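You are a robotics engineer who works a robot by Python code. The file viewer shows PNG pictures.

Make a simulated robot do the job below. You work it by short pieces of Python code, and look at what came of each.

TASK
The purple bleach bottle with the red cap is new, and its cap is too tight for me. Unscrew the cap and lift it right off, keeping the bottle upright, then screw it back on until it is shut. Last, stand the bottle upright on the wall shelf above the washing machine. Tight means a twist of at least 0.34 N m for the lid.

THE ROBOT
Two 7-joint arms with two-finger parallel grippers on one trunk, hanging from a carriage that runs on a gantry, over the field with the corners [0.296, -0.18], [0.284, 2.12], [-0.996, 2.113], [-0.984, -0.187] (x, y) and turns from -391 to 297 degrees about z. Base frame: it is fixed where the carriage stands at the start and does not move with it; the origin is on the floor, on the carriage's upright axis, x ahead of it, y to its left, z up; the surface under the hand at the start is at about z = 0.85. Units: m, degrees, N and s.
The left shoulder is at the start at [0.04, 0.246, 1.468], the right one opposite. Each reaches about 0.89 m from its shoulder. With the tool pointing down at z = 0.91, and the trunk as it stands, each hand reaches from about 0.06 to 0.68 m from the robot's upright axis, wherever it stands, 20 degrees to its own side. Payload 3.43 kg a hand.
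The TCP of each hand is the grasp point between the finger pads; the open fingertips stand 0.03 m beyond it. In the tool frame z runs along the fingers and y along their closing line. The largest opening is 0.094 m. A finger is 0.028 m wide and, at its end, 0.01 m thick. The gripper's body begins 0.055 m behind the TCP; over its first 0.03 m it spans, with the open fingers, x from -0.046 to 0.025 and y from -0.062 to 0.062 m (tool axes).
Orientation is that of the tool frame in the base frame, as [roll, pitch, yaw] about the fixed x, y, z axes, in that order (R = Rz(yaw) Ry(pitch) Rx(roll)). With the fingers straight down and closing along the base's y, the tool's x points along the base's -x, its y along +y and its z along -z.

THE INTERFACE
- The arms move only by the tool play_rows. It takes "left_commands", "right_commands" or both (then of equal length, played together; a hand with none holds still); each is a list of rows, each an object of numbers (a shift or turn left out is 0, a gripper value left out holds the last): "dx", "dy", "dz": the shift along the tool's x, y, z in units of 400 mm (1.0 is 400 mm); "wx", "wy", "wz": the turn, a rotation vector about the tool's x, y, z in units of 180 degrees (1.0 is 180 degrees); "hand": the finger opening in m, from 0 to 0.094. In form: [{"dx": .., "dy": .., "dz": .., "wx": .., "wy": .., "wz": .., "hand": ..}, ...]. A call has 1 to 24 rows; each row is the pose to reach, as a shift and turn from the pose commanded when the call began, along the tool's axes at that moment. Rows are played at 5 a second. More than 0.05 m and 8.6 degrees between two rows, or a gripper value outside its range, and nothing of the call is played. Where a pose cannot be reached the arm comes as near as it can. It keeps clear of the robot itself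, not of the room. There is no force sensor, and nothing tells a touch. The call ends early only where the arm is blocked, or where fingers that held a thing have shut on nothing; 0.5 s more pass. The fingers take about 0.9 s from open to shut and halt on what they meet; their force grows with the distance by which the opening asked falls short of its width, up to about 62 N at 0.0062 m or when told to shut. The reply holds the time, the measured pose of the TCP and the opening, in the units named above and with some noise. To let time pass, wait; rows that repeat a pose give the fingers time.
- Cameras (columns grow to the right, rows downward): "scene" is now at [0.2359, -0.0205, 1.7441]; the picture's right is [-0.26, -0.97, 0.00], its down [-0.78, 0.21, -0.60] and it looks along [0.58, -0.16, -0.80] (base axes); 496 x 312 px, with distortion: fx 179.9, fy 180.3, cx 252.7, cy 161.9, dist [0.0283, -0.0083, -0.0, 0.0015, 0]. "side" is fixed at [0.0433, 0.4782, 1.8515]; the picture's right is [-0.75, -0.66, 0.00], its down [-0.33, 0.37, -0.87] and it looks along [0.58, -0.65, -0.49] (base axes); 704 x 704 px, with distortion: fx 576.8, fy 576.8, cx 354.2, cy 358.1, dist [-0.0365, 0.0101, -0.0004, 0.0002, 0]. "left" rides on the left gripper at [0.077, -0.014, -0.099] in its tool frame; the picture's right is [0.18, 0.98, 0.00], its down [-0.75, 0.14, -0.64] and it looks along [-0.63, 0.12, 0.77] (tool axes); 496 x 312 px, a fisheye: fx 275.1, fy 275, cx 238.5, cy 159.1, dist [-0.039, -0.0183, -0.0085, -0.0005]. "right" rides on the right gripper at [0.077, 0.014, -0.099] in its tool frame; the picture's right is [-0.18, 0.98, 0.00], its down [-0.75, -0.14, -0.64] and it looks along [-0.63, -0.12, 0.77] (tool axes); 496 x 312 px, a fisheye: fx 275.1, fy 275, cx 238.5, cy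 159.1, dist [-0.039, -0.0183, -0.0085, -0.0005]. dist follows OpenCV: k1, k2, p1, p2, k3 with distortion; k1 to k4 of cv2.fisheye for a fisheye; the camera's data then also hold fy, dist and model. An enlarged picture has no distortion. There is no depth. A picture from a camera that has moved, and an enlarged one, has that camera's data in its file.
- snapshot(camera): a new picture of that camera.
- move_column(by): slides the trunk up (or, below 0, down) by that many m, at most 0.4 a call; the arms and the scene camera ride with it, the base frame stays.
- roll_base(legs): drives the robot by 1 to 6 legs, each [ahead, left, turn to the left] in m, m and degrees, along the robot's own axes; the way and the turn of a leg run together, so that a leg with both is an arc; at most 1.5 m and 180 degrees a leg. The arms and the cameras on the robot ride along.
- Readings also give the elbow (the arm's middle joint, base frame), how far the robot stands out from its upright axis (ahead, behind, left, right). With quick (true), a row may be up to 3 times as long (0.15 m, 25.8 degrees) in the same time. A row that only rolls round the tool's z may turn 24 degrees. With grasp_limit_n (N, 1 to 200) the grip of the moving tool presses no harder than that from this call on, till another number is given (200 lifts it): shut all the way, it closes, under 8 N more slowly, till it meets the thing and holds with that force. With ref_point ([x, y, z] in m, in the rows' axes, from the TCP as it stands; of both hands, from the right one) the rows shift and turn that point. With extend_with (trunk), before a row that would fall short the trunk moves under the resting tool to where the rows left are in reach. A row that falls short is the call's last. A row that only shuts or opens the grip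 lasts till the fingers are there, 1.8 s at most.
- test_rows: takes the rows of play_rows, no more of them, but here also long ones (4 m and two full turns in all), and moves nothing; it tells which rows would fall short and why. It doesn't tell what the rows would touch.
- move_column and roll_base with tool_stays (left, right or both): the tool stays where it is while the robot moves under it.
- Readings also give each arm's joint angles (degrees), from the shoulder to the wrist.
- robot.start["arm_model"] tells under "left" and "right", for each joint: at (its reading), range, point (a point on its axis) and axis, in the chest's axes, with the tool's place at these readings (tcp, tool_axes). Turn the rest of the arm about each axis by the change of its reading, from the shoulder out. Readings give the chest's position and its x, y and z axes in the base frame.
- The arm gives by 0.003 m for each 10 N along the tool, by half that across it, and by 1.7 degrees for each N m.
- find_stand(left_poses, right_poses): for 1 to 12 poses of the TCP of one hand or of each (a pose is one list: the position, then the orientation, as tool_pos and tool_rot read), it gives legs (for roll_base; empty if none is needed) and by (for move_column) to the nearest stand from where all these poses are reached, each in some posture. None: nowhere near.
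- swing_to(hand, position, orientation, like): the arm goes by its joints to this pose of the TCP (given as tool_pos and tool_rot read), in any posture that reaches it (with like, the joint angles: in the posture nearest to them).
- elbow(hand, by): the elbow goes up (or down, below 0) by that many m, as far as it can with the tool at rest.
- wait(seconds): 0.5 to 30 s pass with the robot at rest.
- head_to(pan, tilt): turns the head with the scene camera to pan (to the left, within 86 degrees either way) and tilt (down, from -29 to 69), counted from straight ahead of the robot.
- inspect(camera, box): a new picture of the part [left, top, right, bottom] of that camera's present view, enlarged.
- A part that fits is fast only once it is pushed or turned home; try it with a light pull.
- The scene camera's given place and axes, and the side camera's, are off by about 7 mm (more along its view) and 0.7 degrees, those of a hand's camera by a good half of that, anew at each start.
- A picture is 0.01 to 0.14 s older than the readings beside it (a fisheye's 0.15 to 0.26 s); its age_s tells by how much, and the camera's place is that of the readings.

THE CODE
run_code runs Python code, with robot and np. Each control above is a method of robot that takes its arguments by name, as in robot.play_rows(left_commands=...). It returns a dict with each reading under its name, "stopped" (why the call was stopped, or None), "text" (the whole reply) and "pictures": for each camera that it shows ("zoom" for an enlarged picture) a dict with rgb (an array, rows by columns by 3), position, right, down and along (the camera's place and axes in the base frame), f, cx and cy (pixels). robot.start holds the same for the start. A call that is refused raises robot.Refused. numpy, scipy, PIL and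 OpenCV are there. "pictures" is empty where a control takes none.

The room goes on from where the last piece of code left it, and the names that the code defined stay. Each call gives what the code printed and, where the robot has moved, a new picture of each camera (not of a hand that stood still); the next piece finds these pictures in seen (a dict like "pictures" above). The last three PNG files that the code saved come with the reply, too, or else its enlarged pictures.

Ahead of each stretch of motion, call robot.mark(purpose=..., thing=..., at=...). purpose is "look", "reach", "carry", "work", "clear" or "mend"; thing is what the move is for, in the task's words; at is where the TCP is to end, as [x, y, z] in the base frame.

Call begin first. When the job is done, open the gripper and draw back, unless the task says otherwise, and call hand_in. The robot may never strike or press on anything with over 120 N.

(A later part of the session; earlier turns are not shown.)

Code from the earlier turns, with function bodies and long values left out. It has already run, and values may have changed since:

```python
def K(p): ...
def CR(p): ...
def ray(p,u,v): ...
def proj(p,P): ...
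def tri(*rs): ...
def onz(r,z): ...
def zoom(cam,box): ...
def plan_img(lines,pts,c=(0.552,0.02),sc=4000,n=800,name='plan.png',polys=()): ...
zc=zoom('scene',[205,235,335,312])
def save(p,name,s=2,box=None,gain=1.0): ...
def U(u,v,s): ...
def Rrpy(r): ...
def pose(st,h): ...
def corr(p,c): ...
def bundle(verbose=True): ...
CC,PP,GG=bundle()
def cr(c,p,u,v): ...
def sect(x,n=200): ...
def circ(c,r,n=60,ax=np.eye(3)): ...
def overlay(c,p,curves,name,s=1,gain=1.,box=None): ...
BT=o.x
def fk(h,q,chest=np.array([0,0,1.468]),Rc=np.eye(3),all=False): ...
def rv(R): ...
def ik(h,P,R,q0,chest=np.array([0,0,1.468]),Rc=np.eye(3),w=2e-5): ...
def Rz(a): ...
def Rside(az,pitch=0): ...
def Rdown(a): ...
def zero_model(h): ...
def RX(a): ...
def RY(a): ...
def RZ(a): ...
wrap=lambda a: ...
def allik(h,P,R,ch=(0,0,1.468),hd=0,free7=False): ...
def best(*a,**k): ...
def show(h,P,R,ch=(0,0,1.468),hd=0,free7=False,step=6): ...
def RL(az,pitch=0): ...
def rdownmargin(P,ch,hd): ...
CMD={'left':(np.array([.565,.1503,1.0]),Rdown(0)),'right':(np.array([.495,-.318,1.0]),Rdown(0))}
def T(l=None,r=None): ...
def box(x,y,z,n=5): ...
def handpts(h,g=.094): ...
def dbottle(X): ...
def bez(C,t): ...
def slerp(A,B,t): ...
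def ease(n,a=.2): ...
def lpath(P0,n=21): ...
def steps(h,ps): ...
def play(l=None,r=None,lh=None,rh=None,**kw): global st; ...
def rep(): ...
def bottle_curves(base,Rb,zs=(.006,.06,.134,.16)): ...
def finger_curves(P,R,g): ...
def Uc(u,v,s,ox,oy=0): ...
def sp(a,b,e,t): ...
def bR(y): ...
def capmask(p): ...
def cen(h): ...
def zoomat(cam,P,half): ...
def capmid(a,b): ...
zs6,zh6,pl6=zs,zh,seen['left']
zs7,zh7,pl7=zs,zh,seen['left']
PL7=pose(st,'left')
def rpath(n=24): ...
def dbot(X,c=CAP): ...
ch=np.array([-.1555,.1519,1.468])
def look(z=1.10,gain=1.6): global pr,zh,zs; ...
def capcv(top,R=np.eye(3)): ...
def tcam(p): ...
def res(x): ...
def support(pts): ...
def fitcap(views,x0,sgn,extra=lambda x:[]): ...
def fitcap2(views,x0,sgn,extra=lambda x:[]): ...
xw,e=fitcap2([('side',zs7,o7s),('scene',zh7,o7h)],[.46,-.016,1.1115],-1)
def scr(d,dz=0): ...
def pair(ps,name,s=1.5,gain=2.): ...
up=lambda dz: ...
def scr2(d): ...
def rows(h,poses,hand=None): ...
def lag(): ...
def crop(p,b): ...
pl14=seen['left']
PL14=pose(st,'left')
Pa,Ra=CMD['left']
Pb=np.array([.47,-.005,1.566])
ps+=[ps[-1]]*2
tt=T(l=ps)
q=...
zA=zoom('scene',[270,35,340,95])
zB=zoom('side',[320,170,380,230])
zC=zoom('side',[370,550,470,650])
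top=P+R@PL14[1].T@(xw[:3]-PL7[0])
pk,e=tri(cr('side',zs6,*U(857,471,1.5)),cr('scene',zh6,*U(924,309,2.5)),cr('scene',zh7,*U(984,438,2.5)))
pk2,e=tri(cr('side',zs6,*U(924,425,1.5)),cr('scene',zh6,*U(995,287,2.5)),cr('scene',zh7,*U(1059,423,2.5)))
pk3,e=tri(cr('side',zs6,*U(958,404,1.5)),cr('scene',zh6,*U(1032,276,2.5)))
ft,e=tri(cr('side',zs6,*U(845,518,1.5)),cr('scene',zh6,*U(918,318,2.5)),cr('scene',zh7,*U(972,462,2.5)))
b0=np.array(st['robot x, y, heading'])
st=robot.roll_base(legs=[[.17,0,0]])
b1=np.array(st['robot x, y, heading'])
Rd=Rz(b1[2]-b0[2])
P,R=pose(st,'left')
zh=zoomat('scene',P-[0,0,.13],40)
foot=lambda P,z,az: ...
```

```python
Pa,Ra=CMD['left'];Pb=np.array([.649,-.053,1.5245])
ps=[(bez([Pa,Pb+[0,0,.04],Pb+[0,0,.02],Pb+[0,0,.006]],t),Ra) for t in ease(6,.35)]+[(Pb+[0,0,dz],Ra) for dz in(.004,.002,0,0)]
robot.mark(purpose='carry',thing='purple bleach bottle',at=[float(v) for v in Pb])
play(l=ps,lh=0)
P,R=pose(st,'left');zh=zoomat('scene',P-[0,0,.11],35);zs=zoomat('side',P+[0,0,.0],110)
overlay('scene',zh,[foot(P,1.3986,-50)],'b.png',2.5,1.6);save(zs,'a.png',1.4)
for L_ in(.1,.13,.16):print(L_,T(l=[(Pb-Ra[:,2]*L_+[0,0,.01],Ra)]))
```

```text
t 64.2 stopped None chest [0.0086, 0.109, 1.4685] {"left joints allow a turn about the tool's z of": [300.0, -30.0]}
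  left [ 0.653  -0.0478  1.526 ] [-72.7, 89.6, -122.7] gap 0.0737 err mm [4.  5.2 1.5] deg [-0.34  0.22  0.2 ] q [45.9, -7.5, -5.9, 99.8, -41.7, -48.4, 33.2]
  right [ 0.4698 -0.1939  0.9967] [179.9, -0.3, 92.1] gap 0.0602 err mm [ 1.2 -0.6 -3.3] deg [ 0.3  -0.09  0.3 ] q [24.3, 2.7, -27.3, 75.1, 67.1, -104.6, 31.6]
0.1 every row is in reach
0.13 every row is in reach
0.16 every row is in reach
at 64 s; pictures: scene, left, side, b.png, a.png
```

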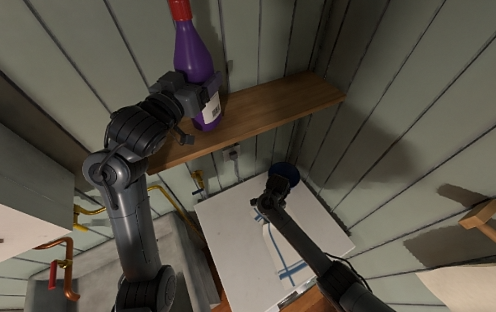

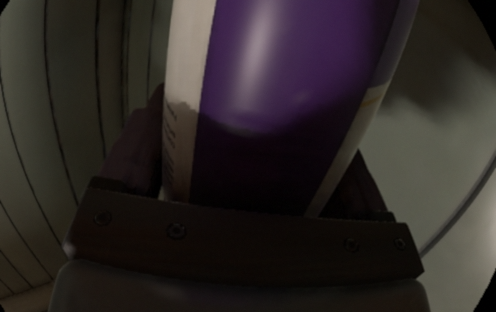

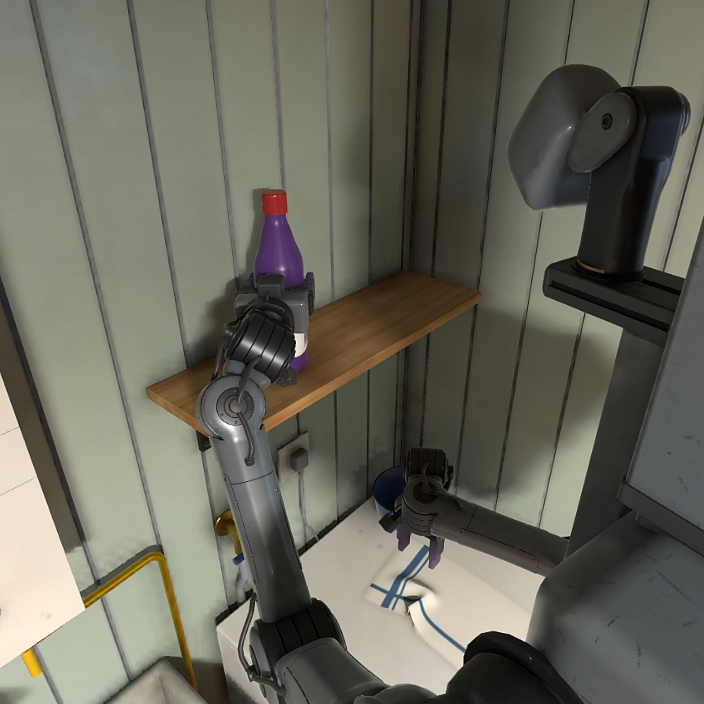

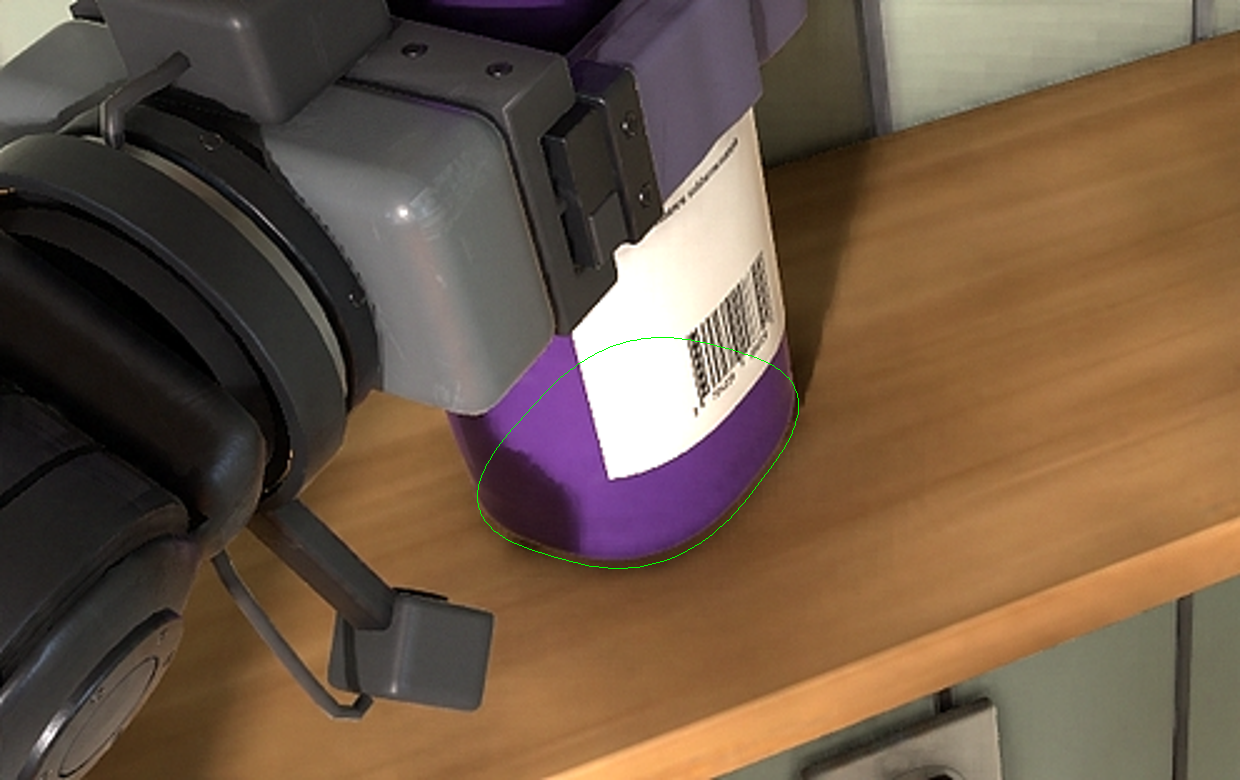

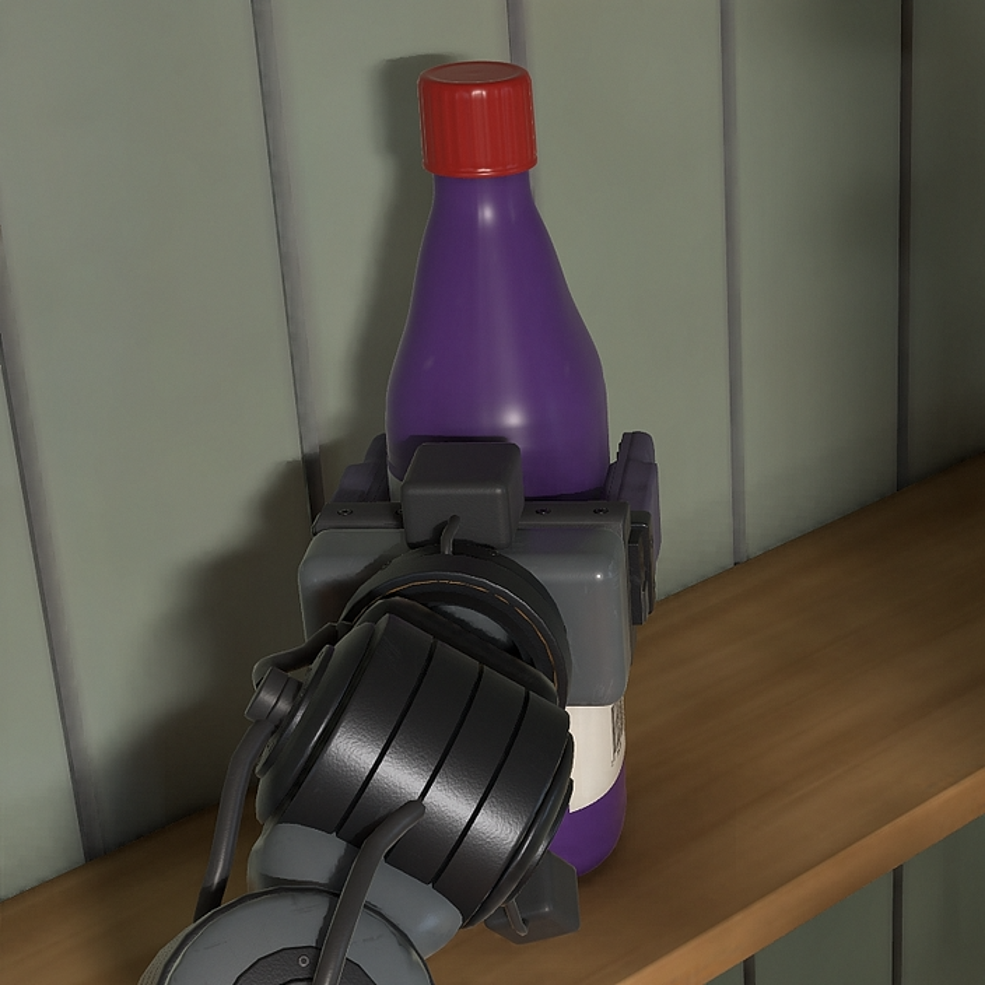

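```python
zs15,zh15=zs,zh;P15=P.copy()
Pa,Ra=CMD['left'];Pb=Pa-Ra[:,2]*.14+[0,0,.012]
robot.mark(purpose='clear',thing='purple bleach bottle',at=[float(v) for v in Pb])
ps=[(Pa,Ra)]*3+[(Pa+(Pb-Pa)*t,Ra) for t in ease(10,.35)]+[(Pb,Ra)]
play(l=ps,lh=.094)
zh=zoomat('scene',P15-[0,0,.11],35);zs=zoomat('side',P15,110)
pair([zs15,zs],'a.png',1.1,1.2);pair([zh15,zh],'b.png',1.6,1.6)
pr=robot.snapshot(camera='right')['pictures']['right']
overlay('right',pr,[[pk],[pk2],[pk3],[ft]],'c.png',2.5,1.5)
```

```text
t 67.7 stopped None chest [0.0099, 0.1085, 1.4683] {"left joints allow a turn about the tool's z of": [270.0, -100.0]}
  left [0.5623 0.0576 1.5362] [-71.9, 89.5, -121.6] gap 0.0934 err mm [ 2.9  3.  -0.3] deg [-0.42  0.26  0.5 ] q [44.2, 5.8, 1.2, 124.4, -74.0, -47.4, 73.6]
  right [ 0.4702 -0.1941  0.997 ] [179.9, -0.3, 92.1] gap 0.0602 err mm [ 1.6 -0.8 -3. ] deg [ 0.3  -0.09  0.3 ] q [24.3, 2.7, -27.3, 75.1, 67.1, -104.6, 31.6]
at 68 s; pictures: scene, left, side, a.png, b.png, c.png
```

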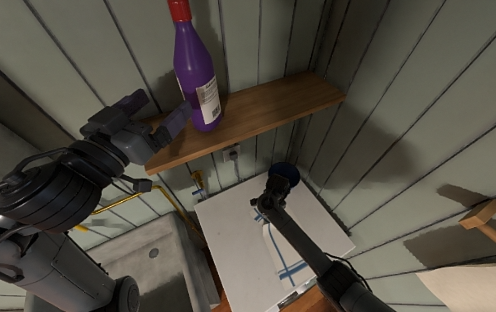

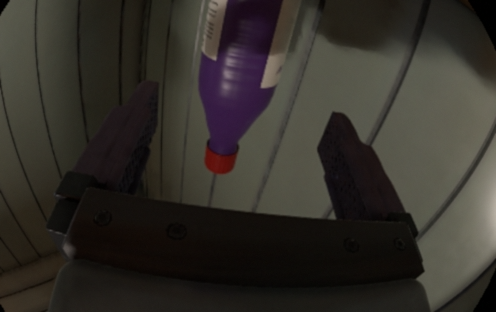

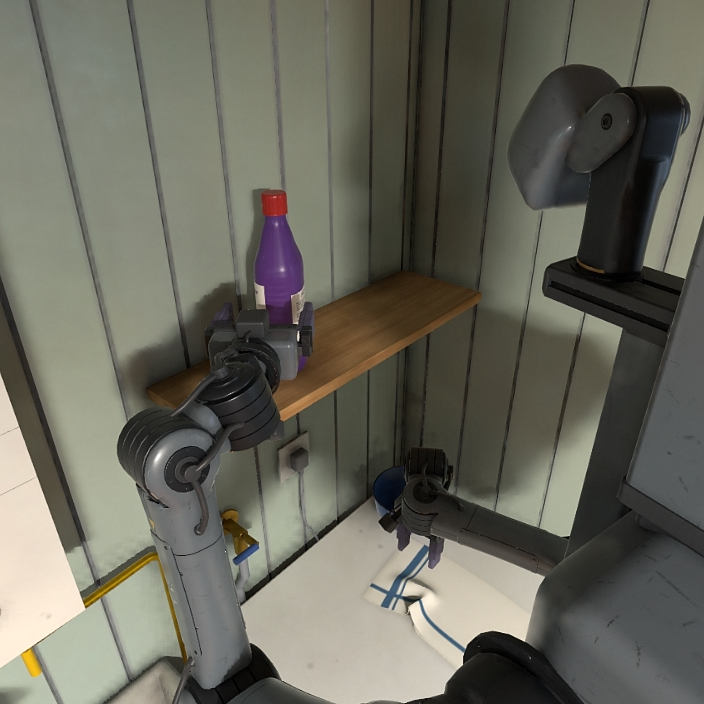

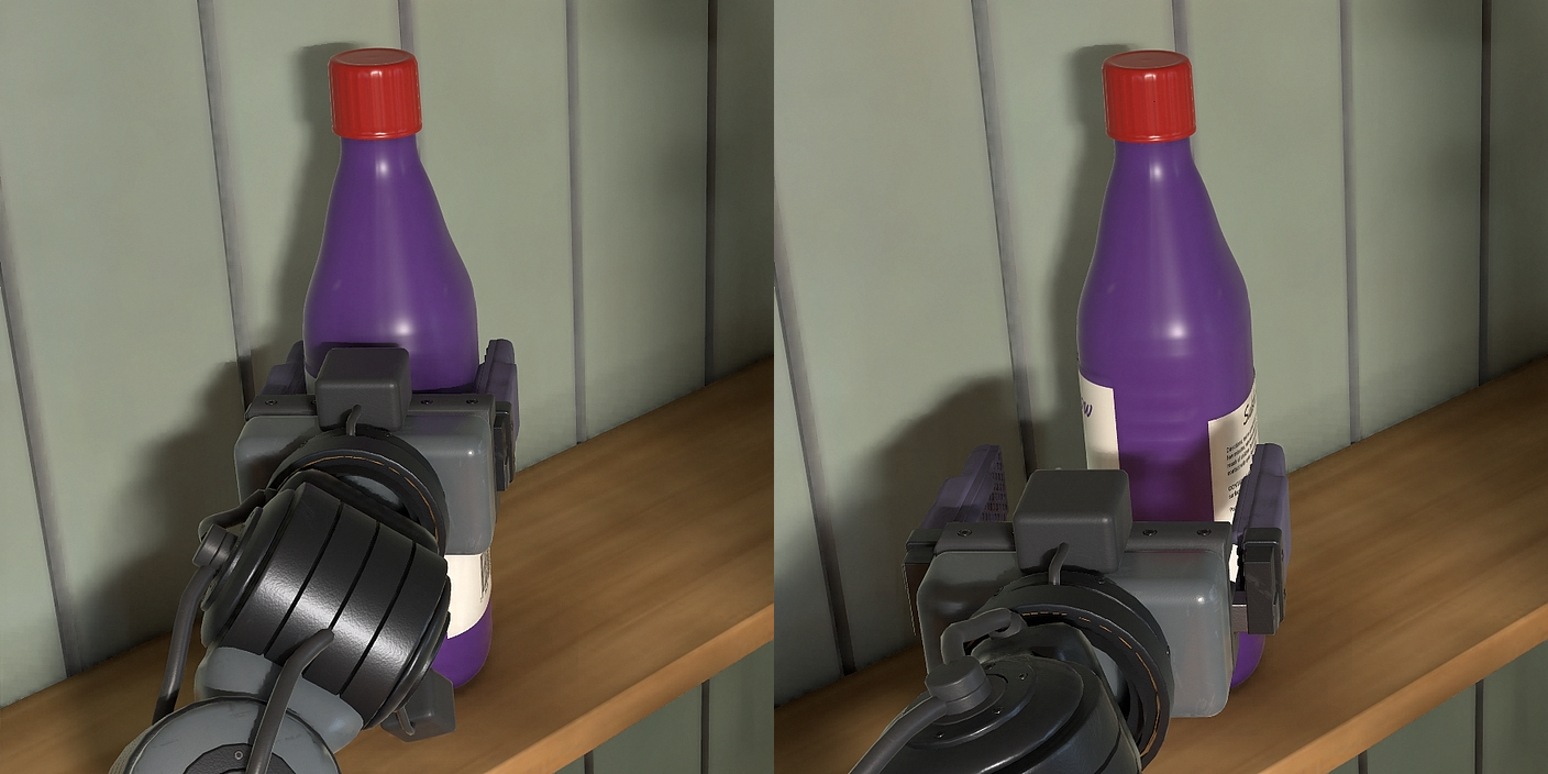

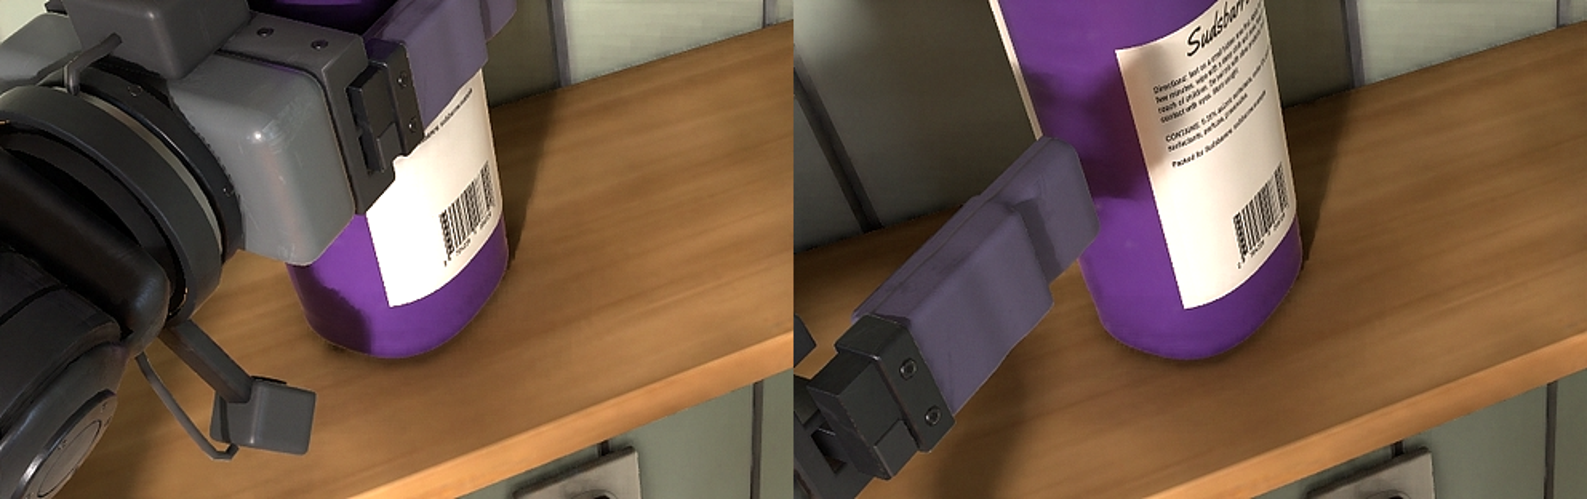

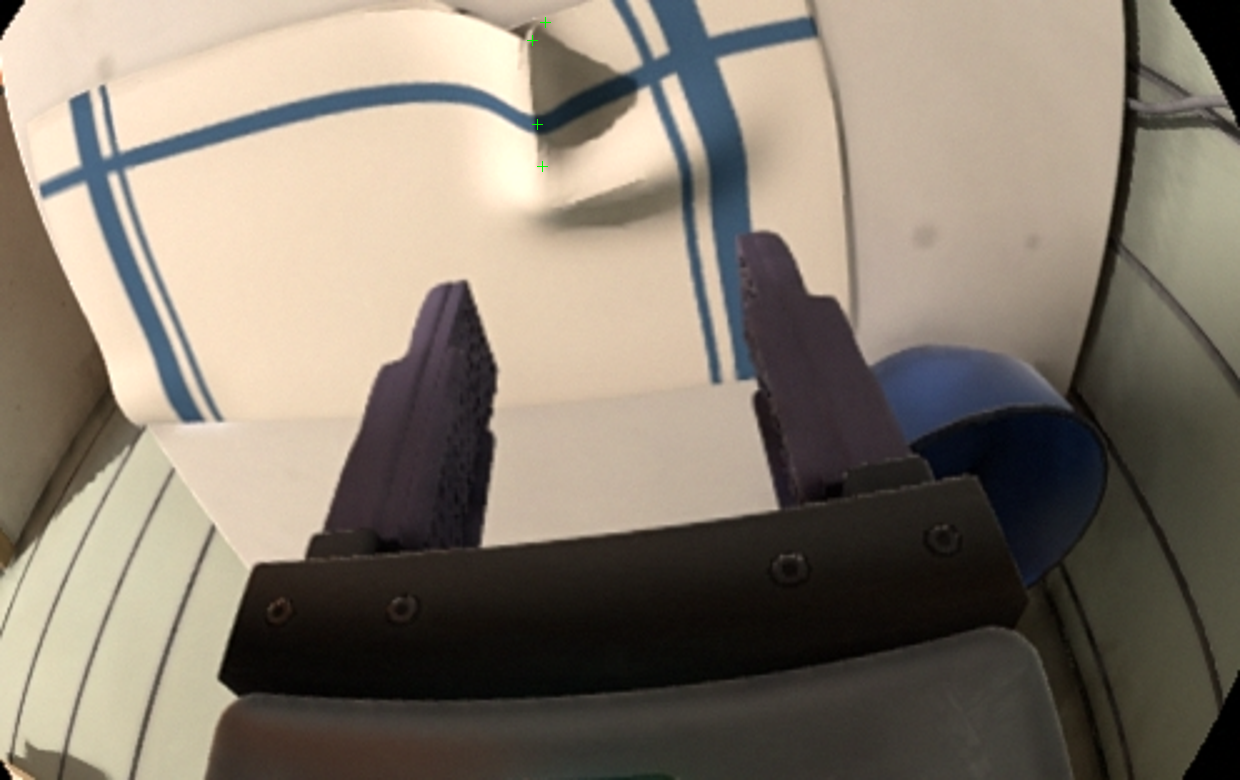

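```python
Pa,Ra=CMD['right'];Pb=np.array([.437,-.160,.8865]);Pc=np.array([.49,-.04,.891])
ps=[(bez([Pa,Pb+[0,0,.09],Pb+[0,0,.04],Pb],t),Rdown(-88.2-6*t)) for t in ease(10,.35)]+[(Pb,Rdown(-94.2))]*5
tt=T(r=ps+[(Pc,Rdown(-80)),(Pc+[-.03,-.06,.11],Rdown(-80))]);print(tt);assert 'every row' in tt
robot.mark(purpose='mend',thing='towel',at=[float(v) for v in Pb])
play(r=ps,rh=[.075]*11+[0]*4,grasp_limit_n=200)
zs=zoom('side',[350,520,500,670]);pr=robot.snapshot(camera='right')['pictures']['right']
save(zs,'a.png',1.4);save(pr,'b.png',2.5,gain=1.5)
```

```text
every row is in reach
t 73.4 stopped None chest [0.0099, 0.1086, 1.4683] {"right joints allow a turn about the tool's z of": [20.0, -360.0]}
  left [0.5625 0.0576 1.536 ] [-66.3, 89.5, -116.3] gap 0.0934 err mm [ 3.1  3.  -0.5] deg [-0.45  0.22  0.2 ] q [44.1, 5.8, 1.3, 124.4, -73.8, -47.4, 73.4]
  right [ 0.4375 -0.1589  0.8844] [-179.9, -0.3, 86.0] gap 0.0028 err mm [ 0.5  1.1 -2.1] deg [0.31 0.08 0.2 ] q [12.1, -7.4, -11.7, 70.5, 34.8, -82.7, 58.3]
at 73 s; pictures: scene, right, left, side, a.png, b.png
```

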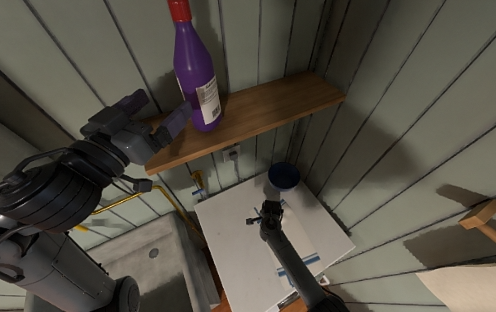

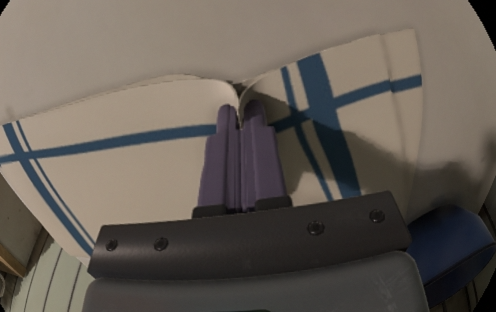

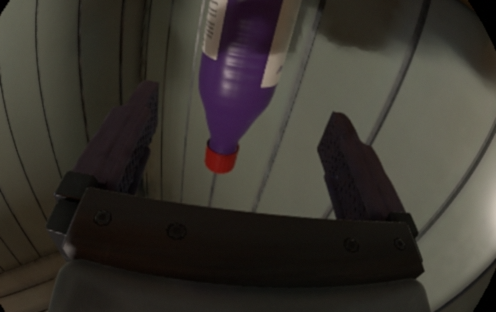

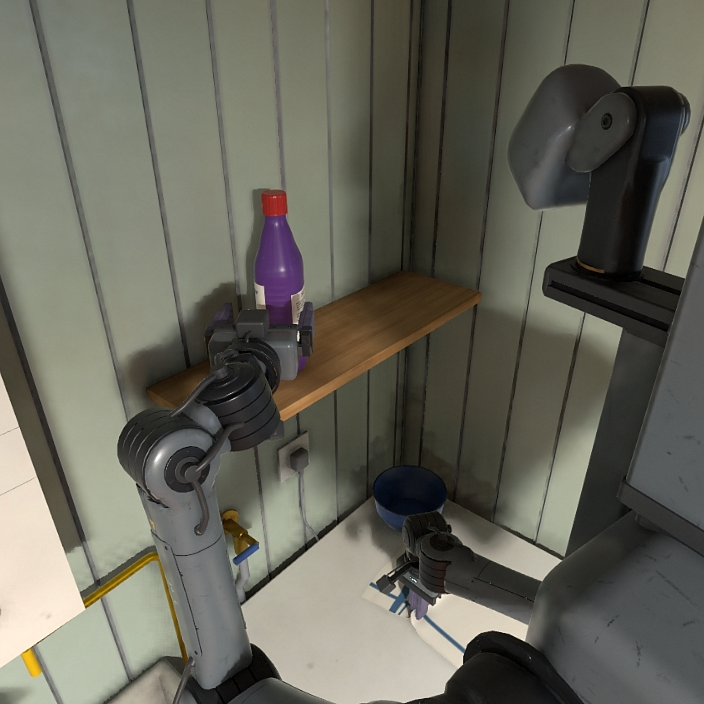

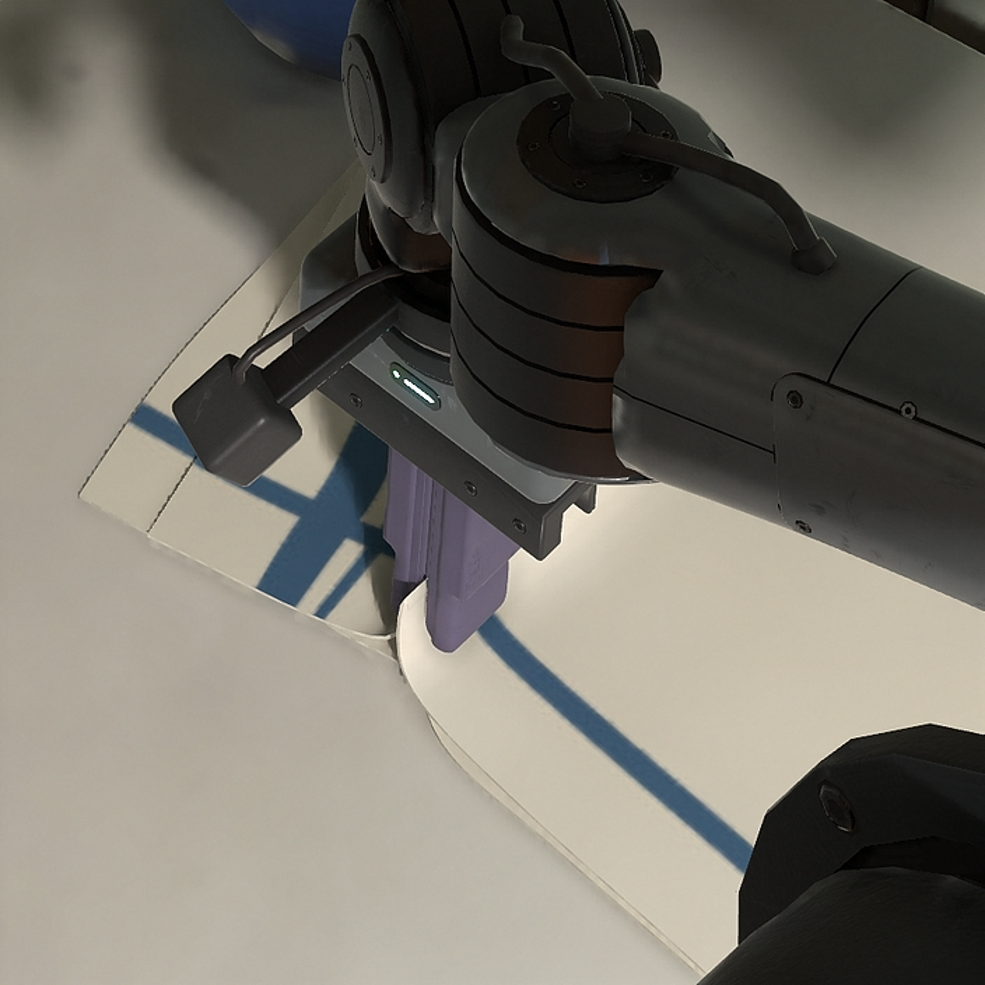

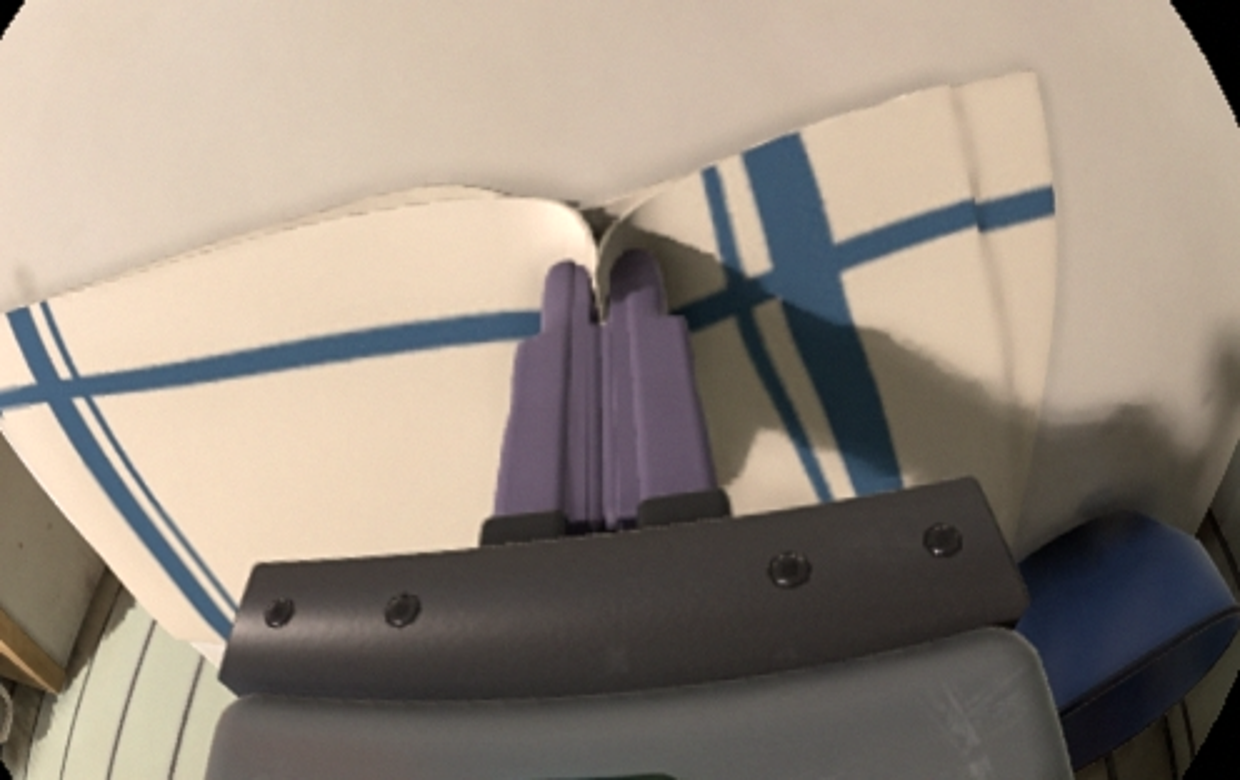

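```python
zs16=zs
Pa,Ra=CMD['right'];Pc=np.array([.49,-.04,.8865]);PT0=Pa.copy()
robot.mark(purpose='mend',thing='towel',at=[float(v) for v in Pc])
tp=lambda t:(PT0+(Pc-PT0)*t,Rdown(-94.2+14*t))
play(r=[tp(.32*t) for t in ease(6,.35)],rh=0)
zs=zoom('side',[320,500,510,690]);pr=robot.snapshot(camera='right')['pictures']['right'];zh=zoom('scene',[215,165,360,312])
save(zs,'a.png',1.4);save(pr,'b.png',2.5,gain=1.5);save(zh,'c.png',2.5,gain=1.5)
```

```text
t 75.6 stopped None chest [0.01, 0.1085, 1.4683] {"right joints allow a turn about the tool's z of": [0.0, -360.0]}
  left [0.5625 0.0576 1.5361] [-65.9, 89.6, -115.7] gap 0.0934 err mm [ 3.1  3.  -0.4] deg [-0.36  0.17  0.4 ] q [44.1, 5.8, 1.3, 124.4, -73.8, -47.4, 73.4]
  right [ 0.4546 -0.1215  0.8851] [-179.9, -0.4, 90.7] gap 0.0028 err mm [ 0.6  0.1 -1.4] deg [0.4  0.1  0.42] q [14.4, -9.6, -15.3, 66.2, 34.2, -81.3, 58.6]
at 76 s; pictures: scene, right, side, a.png, b.png, c.png
```

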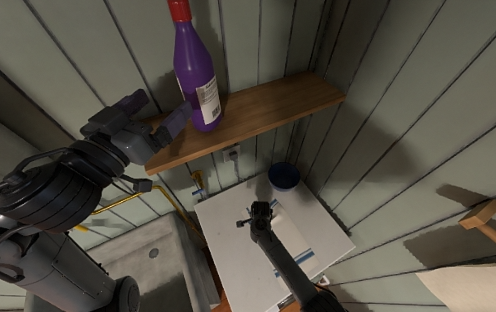

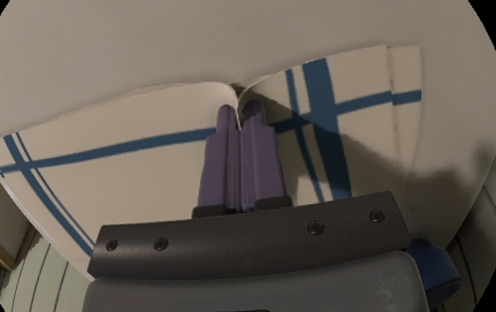

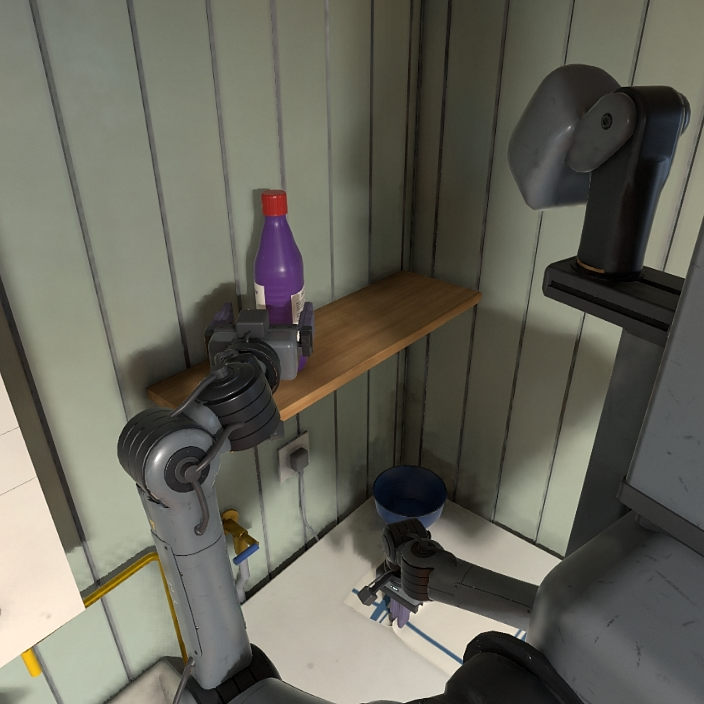

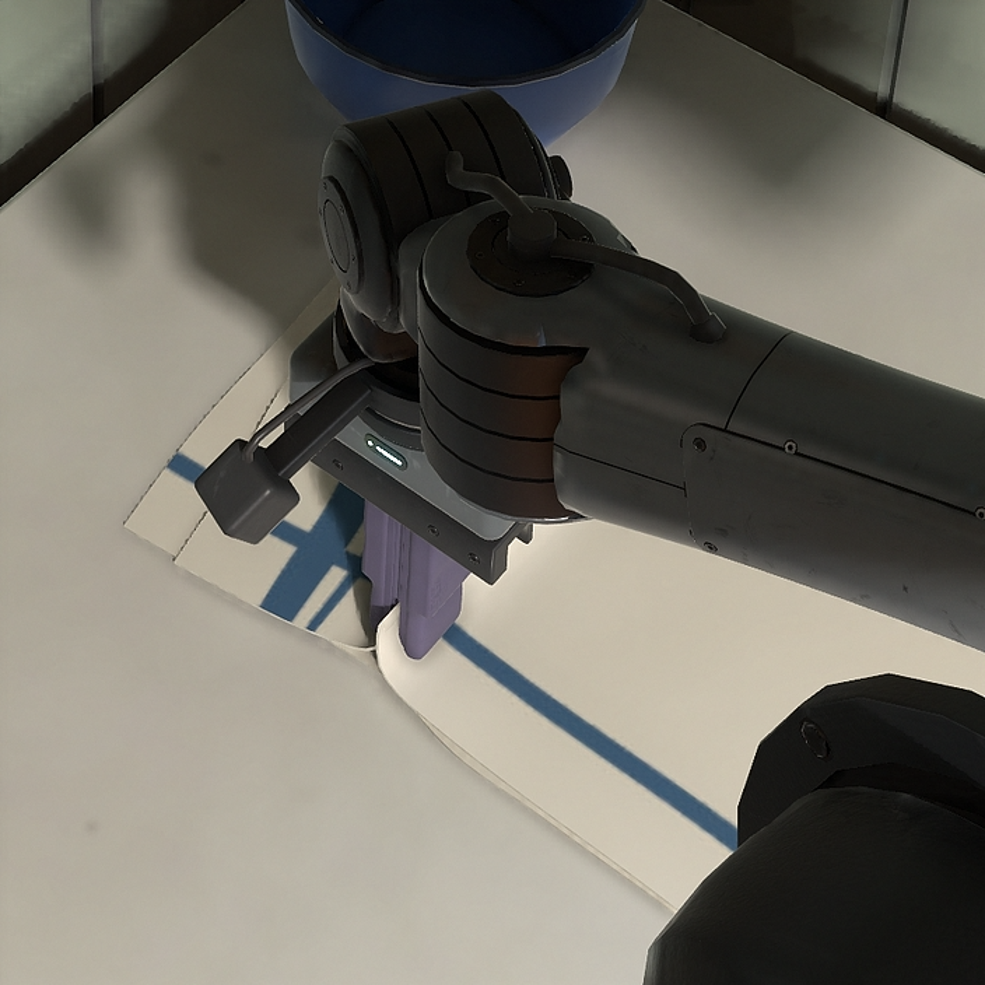

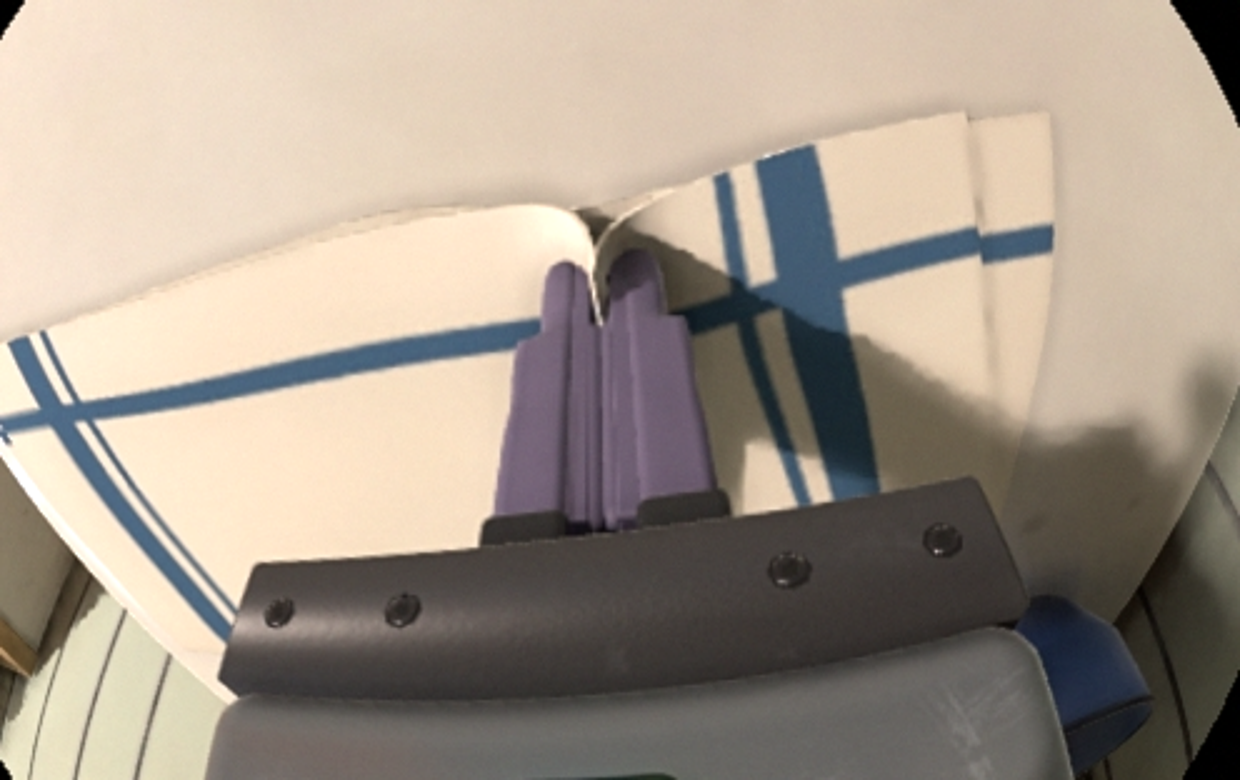

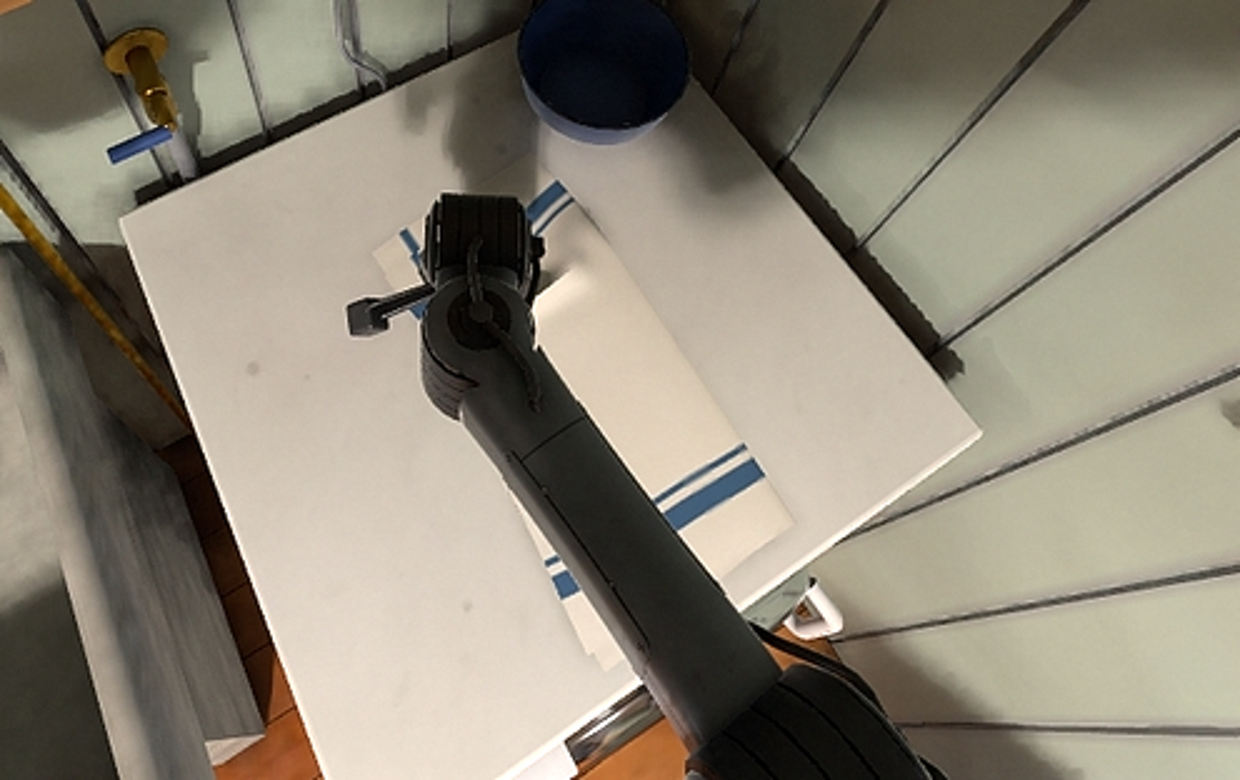

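```python
NL0=onz(cr('scene',zc,*U(463,538,2)),.85);FL0=PP['t1']+NL0-PP['t2']
TW0=np.array([PP['t1'],PP['t2'],NL0,FL0,PP['t1']]);TWc=np.vstack([np.linspace(TW0[i],TW0[i+1],20) for i in range(4)])
now=np.array([onz(cr('scene',zh,*U(*q,2.5)),.85) for q in[(535,150),(795,523),(607,671),(371,252)]]);print(TW0[:4]-now)
play(r=[tp(.32+.62*t) for t in ease(10,.3)],rh=0)
zs=zoom('side',[280,480,504,704]);pr=robot.snapshot(camera='right')['pictures']['right'];zh=zoom('scene',[200,165,345,312])
overlay('side',zs,[TWc],'a.png',1.4);overlay('scene',zh,[TWc],'c.png',3,1.5)
```

```text
[[0.0525 0.0879 0.0005]
 [0.0474 0.0256 0.0004]
 [0.0175 0.0285 0.    ]
 [0.0315 0.0862 0.0001]]
t 78.5 stopped None chest [0.0099, 0.1086, 1.4684] {"right joints allow a turn about the tool's z of": [0.0, -360.0]}
  left [0.5624 0.0574 1.536 ] [-66.3, 89.5, -116.2] gap 0.0934 err mm [ 3.   2.8 -0.5] deg [-0.45  0.22  0.3 ] q [44.1, 5.7, 1.2, 124.4, -73.8, -47.4, 73.4]
  right [ 0.4865 -0.0468  0.8865] [179.7, -0.4, 99.1] gap 0.0028 err mm [-0.3  0.4  0. ] deg [ 0.44 -0.23  0.14] q [19.7, -10.1, -22.3, 58.6, 6.3, -80.3, 84.8]
at 79 s; pictures: scene, right, side, a.png, c.png
```

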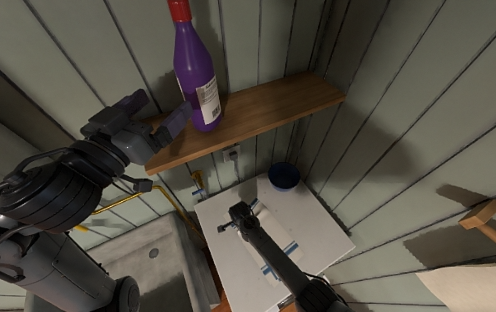

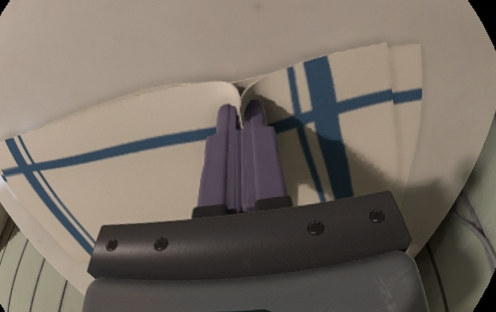

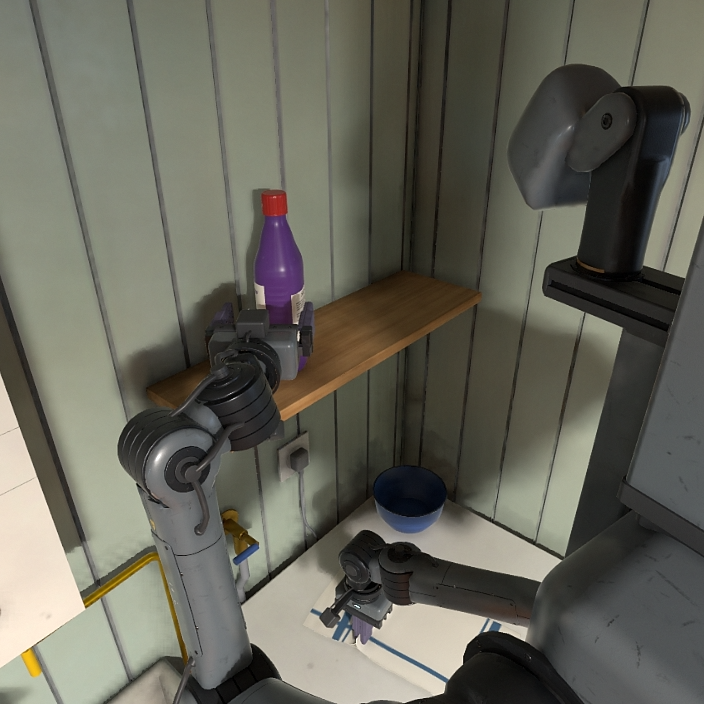

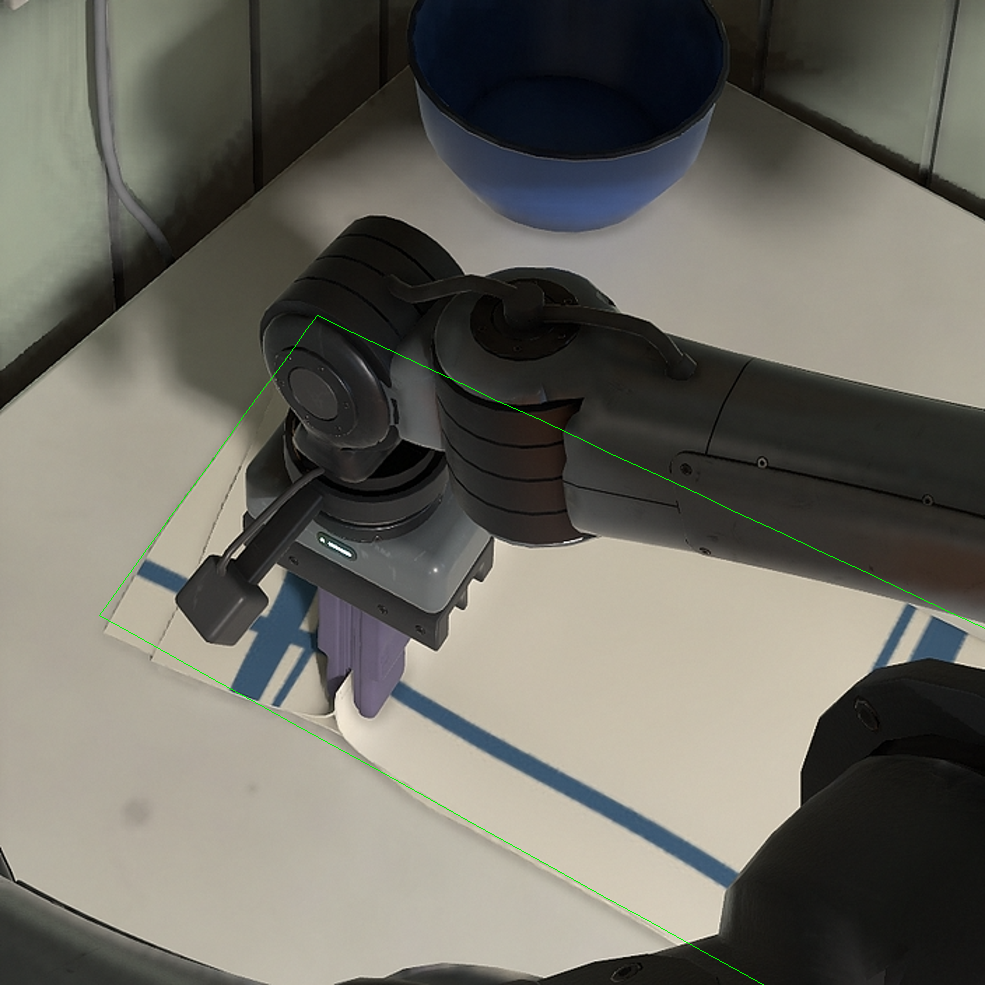

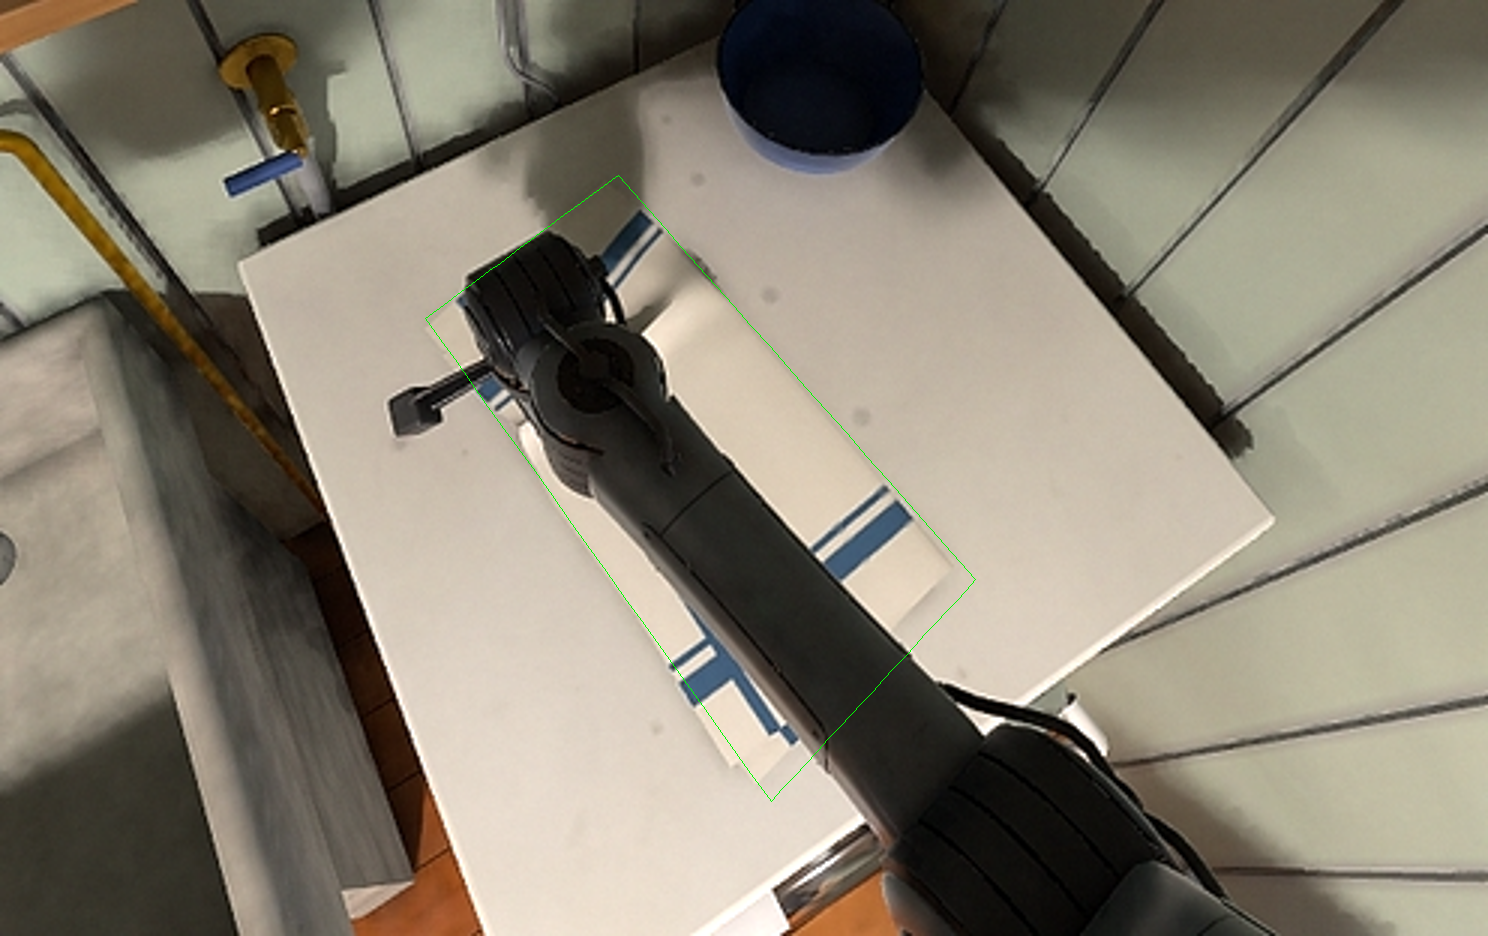

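```python
Pa,Ra=CMD['right'];Pl=Pa-[0,0,.0025];Pb=np.array([.43,-.21,1.0])
pr_=[(Pl,Ra)]*5+[(bez([Pl,Pl+[0,0,.08],Pl+[-.01,-.04,.115],Pb],t),Ra) for t in ease(12,.3)]+[(Pb,Ra)]
La,LRa=CMD['left'];Lb=La+[-.03,.06,0]
pl_=[(La,LRa)]*5+[(La+(Lb-La)*t,Rz(-12*t)@LRa) for t in ease(12,.3)]+[(Lb,Rz(-12)@LRa)]
tt=T(l=pl_,r=pr_);print(tt,steps('right',pr_));assert 'every row' in tt
robot.mark(purpose='clear',thing='towel',at=[float(v) for v in Pb])
play(l=pl_,r=pr_,lh=.094,rh=.094)
zs=zoom('side',[280,450,534,704]);zh=zoom('scene',[200,165,345,312]);zb_=zoomat('side',P15,130)
overlay('side',zs,[TWc],'a.png',1.4);overlay('scene',zh,[TWc],'b.png',3,1.5);save(zb_,'c.png',1.2)
```

```text
every row is in reach (np.float64(0.02984143514301655), np.float64(0.0))
t 82.3 stopped None chest [0.0099, 0.1086, 1.468] {"left joints allow a turn about the tool's z of": [260.0, -90.0], "right joints allow a turn about the tool's z of": [150.0, -70.0]}
  left [0.5322 0.1192 1.5352] [-83.7, 89.5, -145.6] gap 0.0934 err mm [ 2.8  4.6 -1.3] deg [-0.28  0.41  0.3 ] q [41.9, 31.5, 1.5, 129.1, -66.8, -17.4, 86.6]
  right [ 0.4295 -0.2103  0.9986] [179.8, -0.4, 99.4] gap 0.0937 err mm [-0.5 -0.3 -1.4] deg [ 0.43 -0.13  0.44] q [9.7, -0.8, -5.3, 93.1, 2.7, -102.7, 69.2]
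at 82 s; pictures: scene, right, left, side, a.png, b.png, c.png
```

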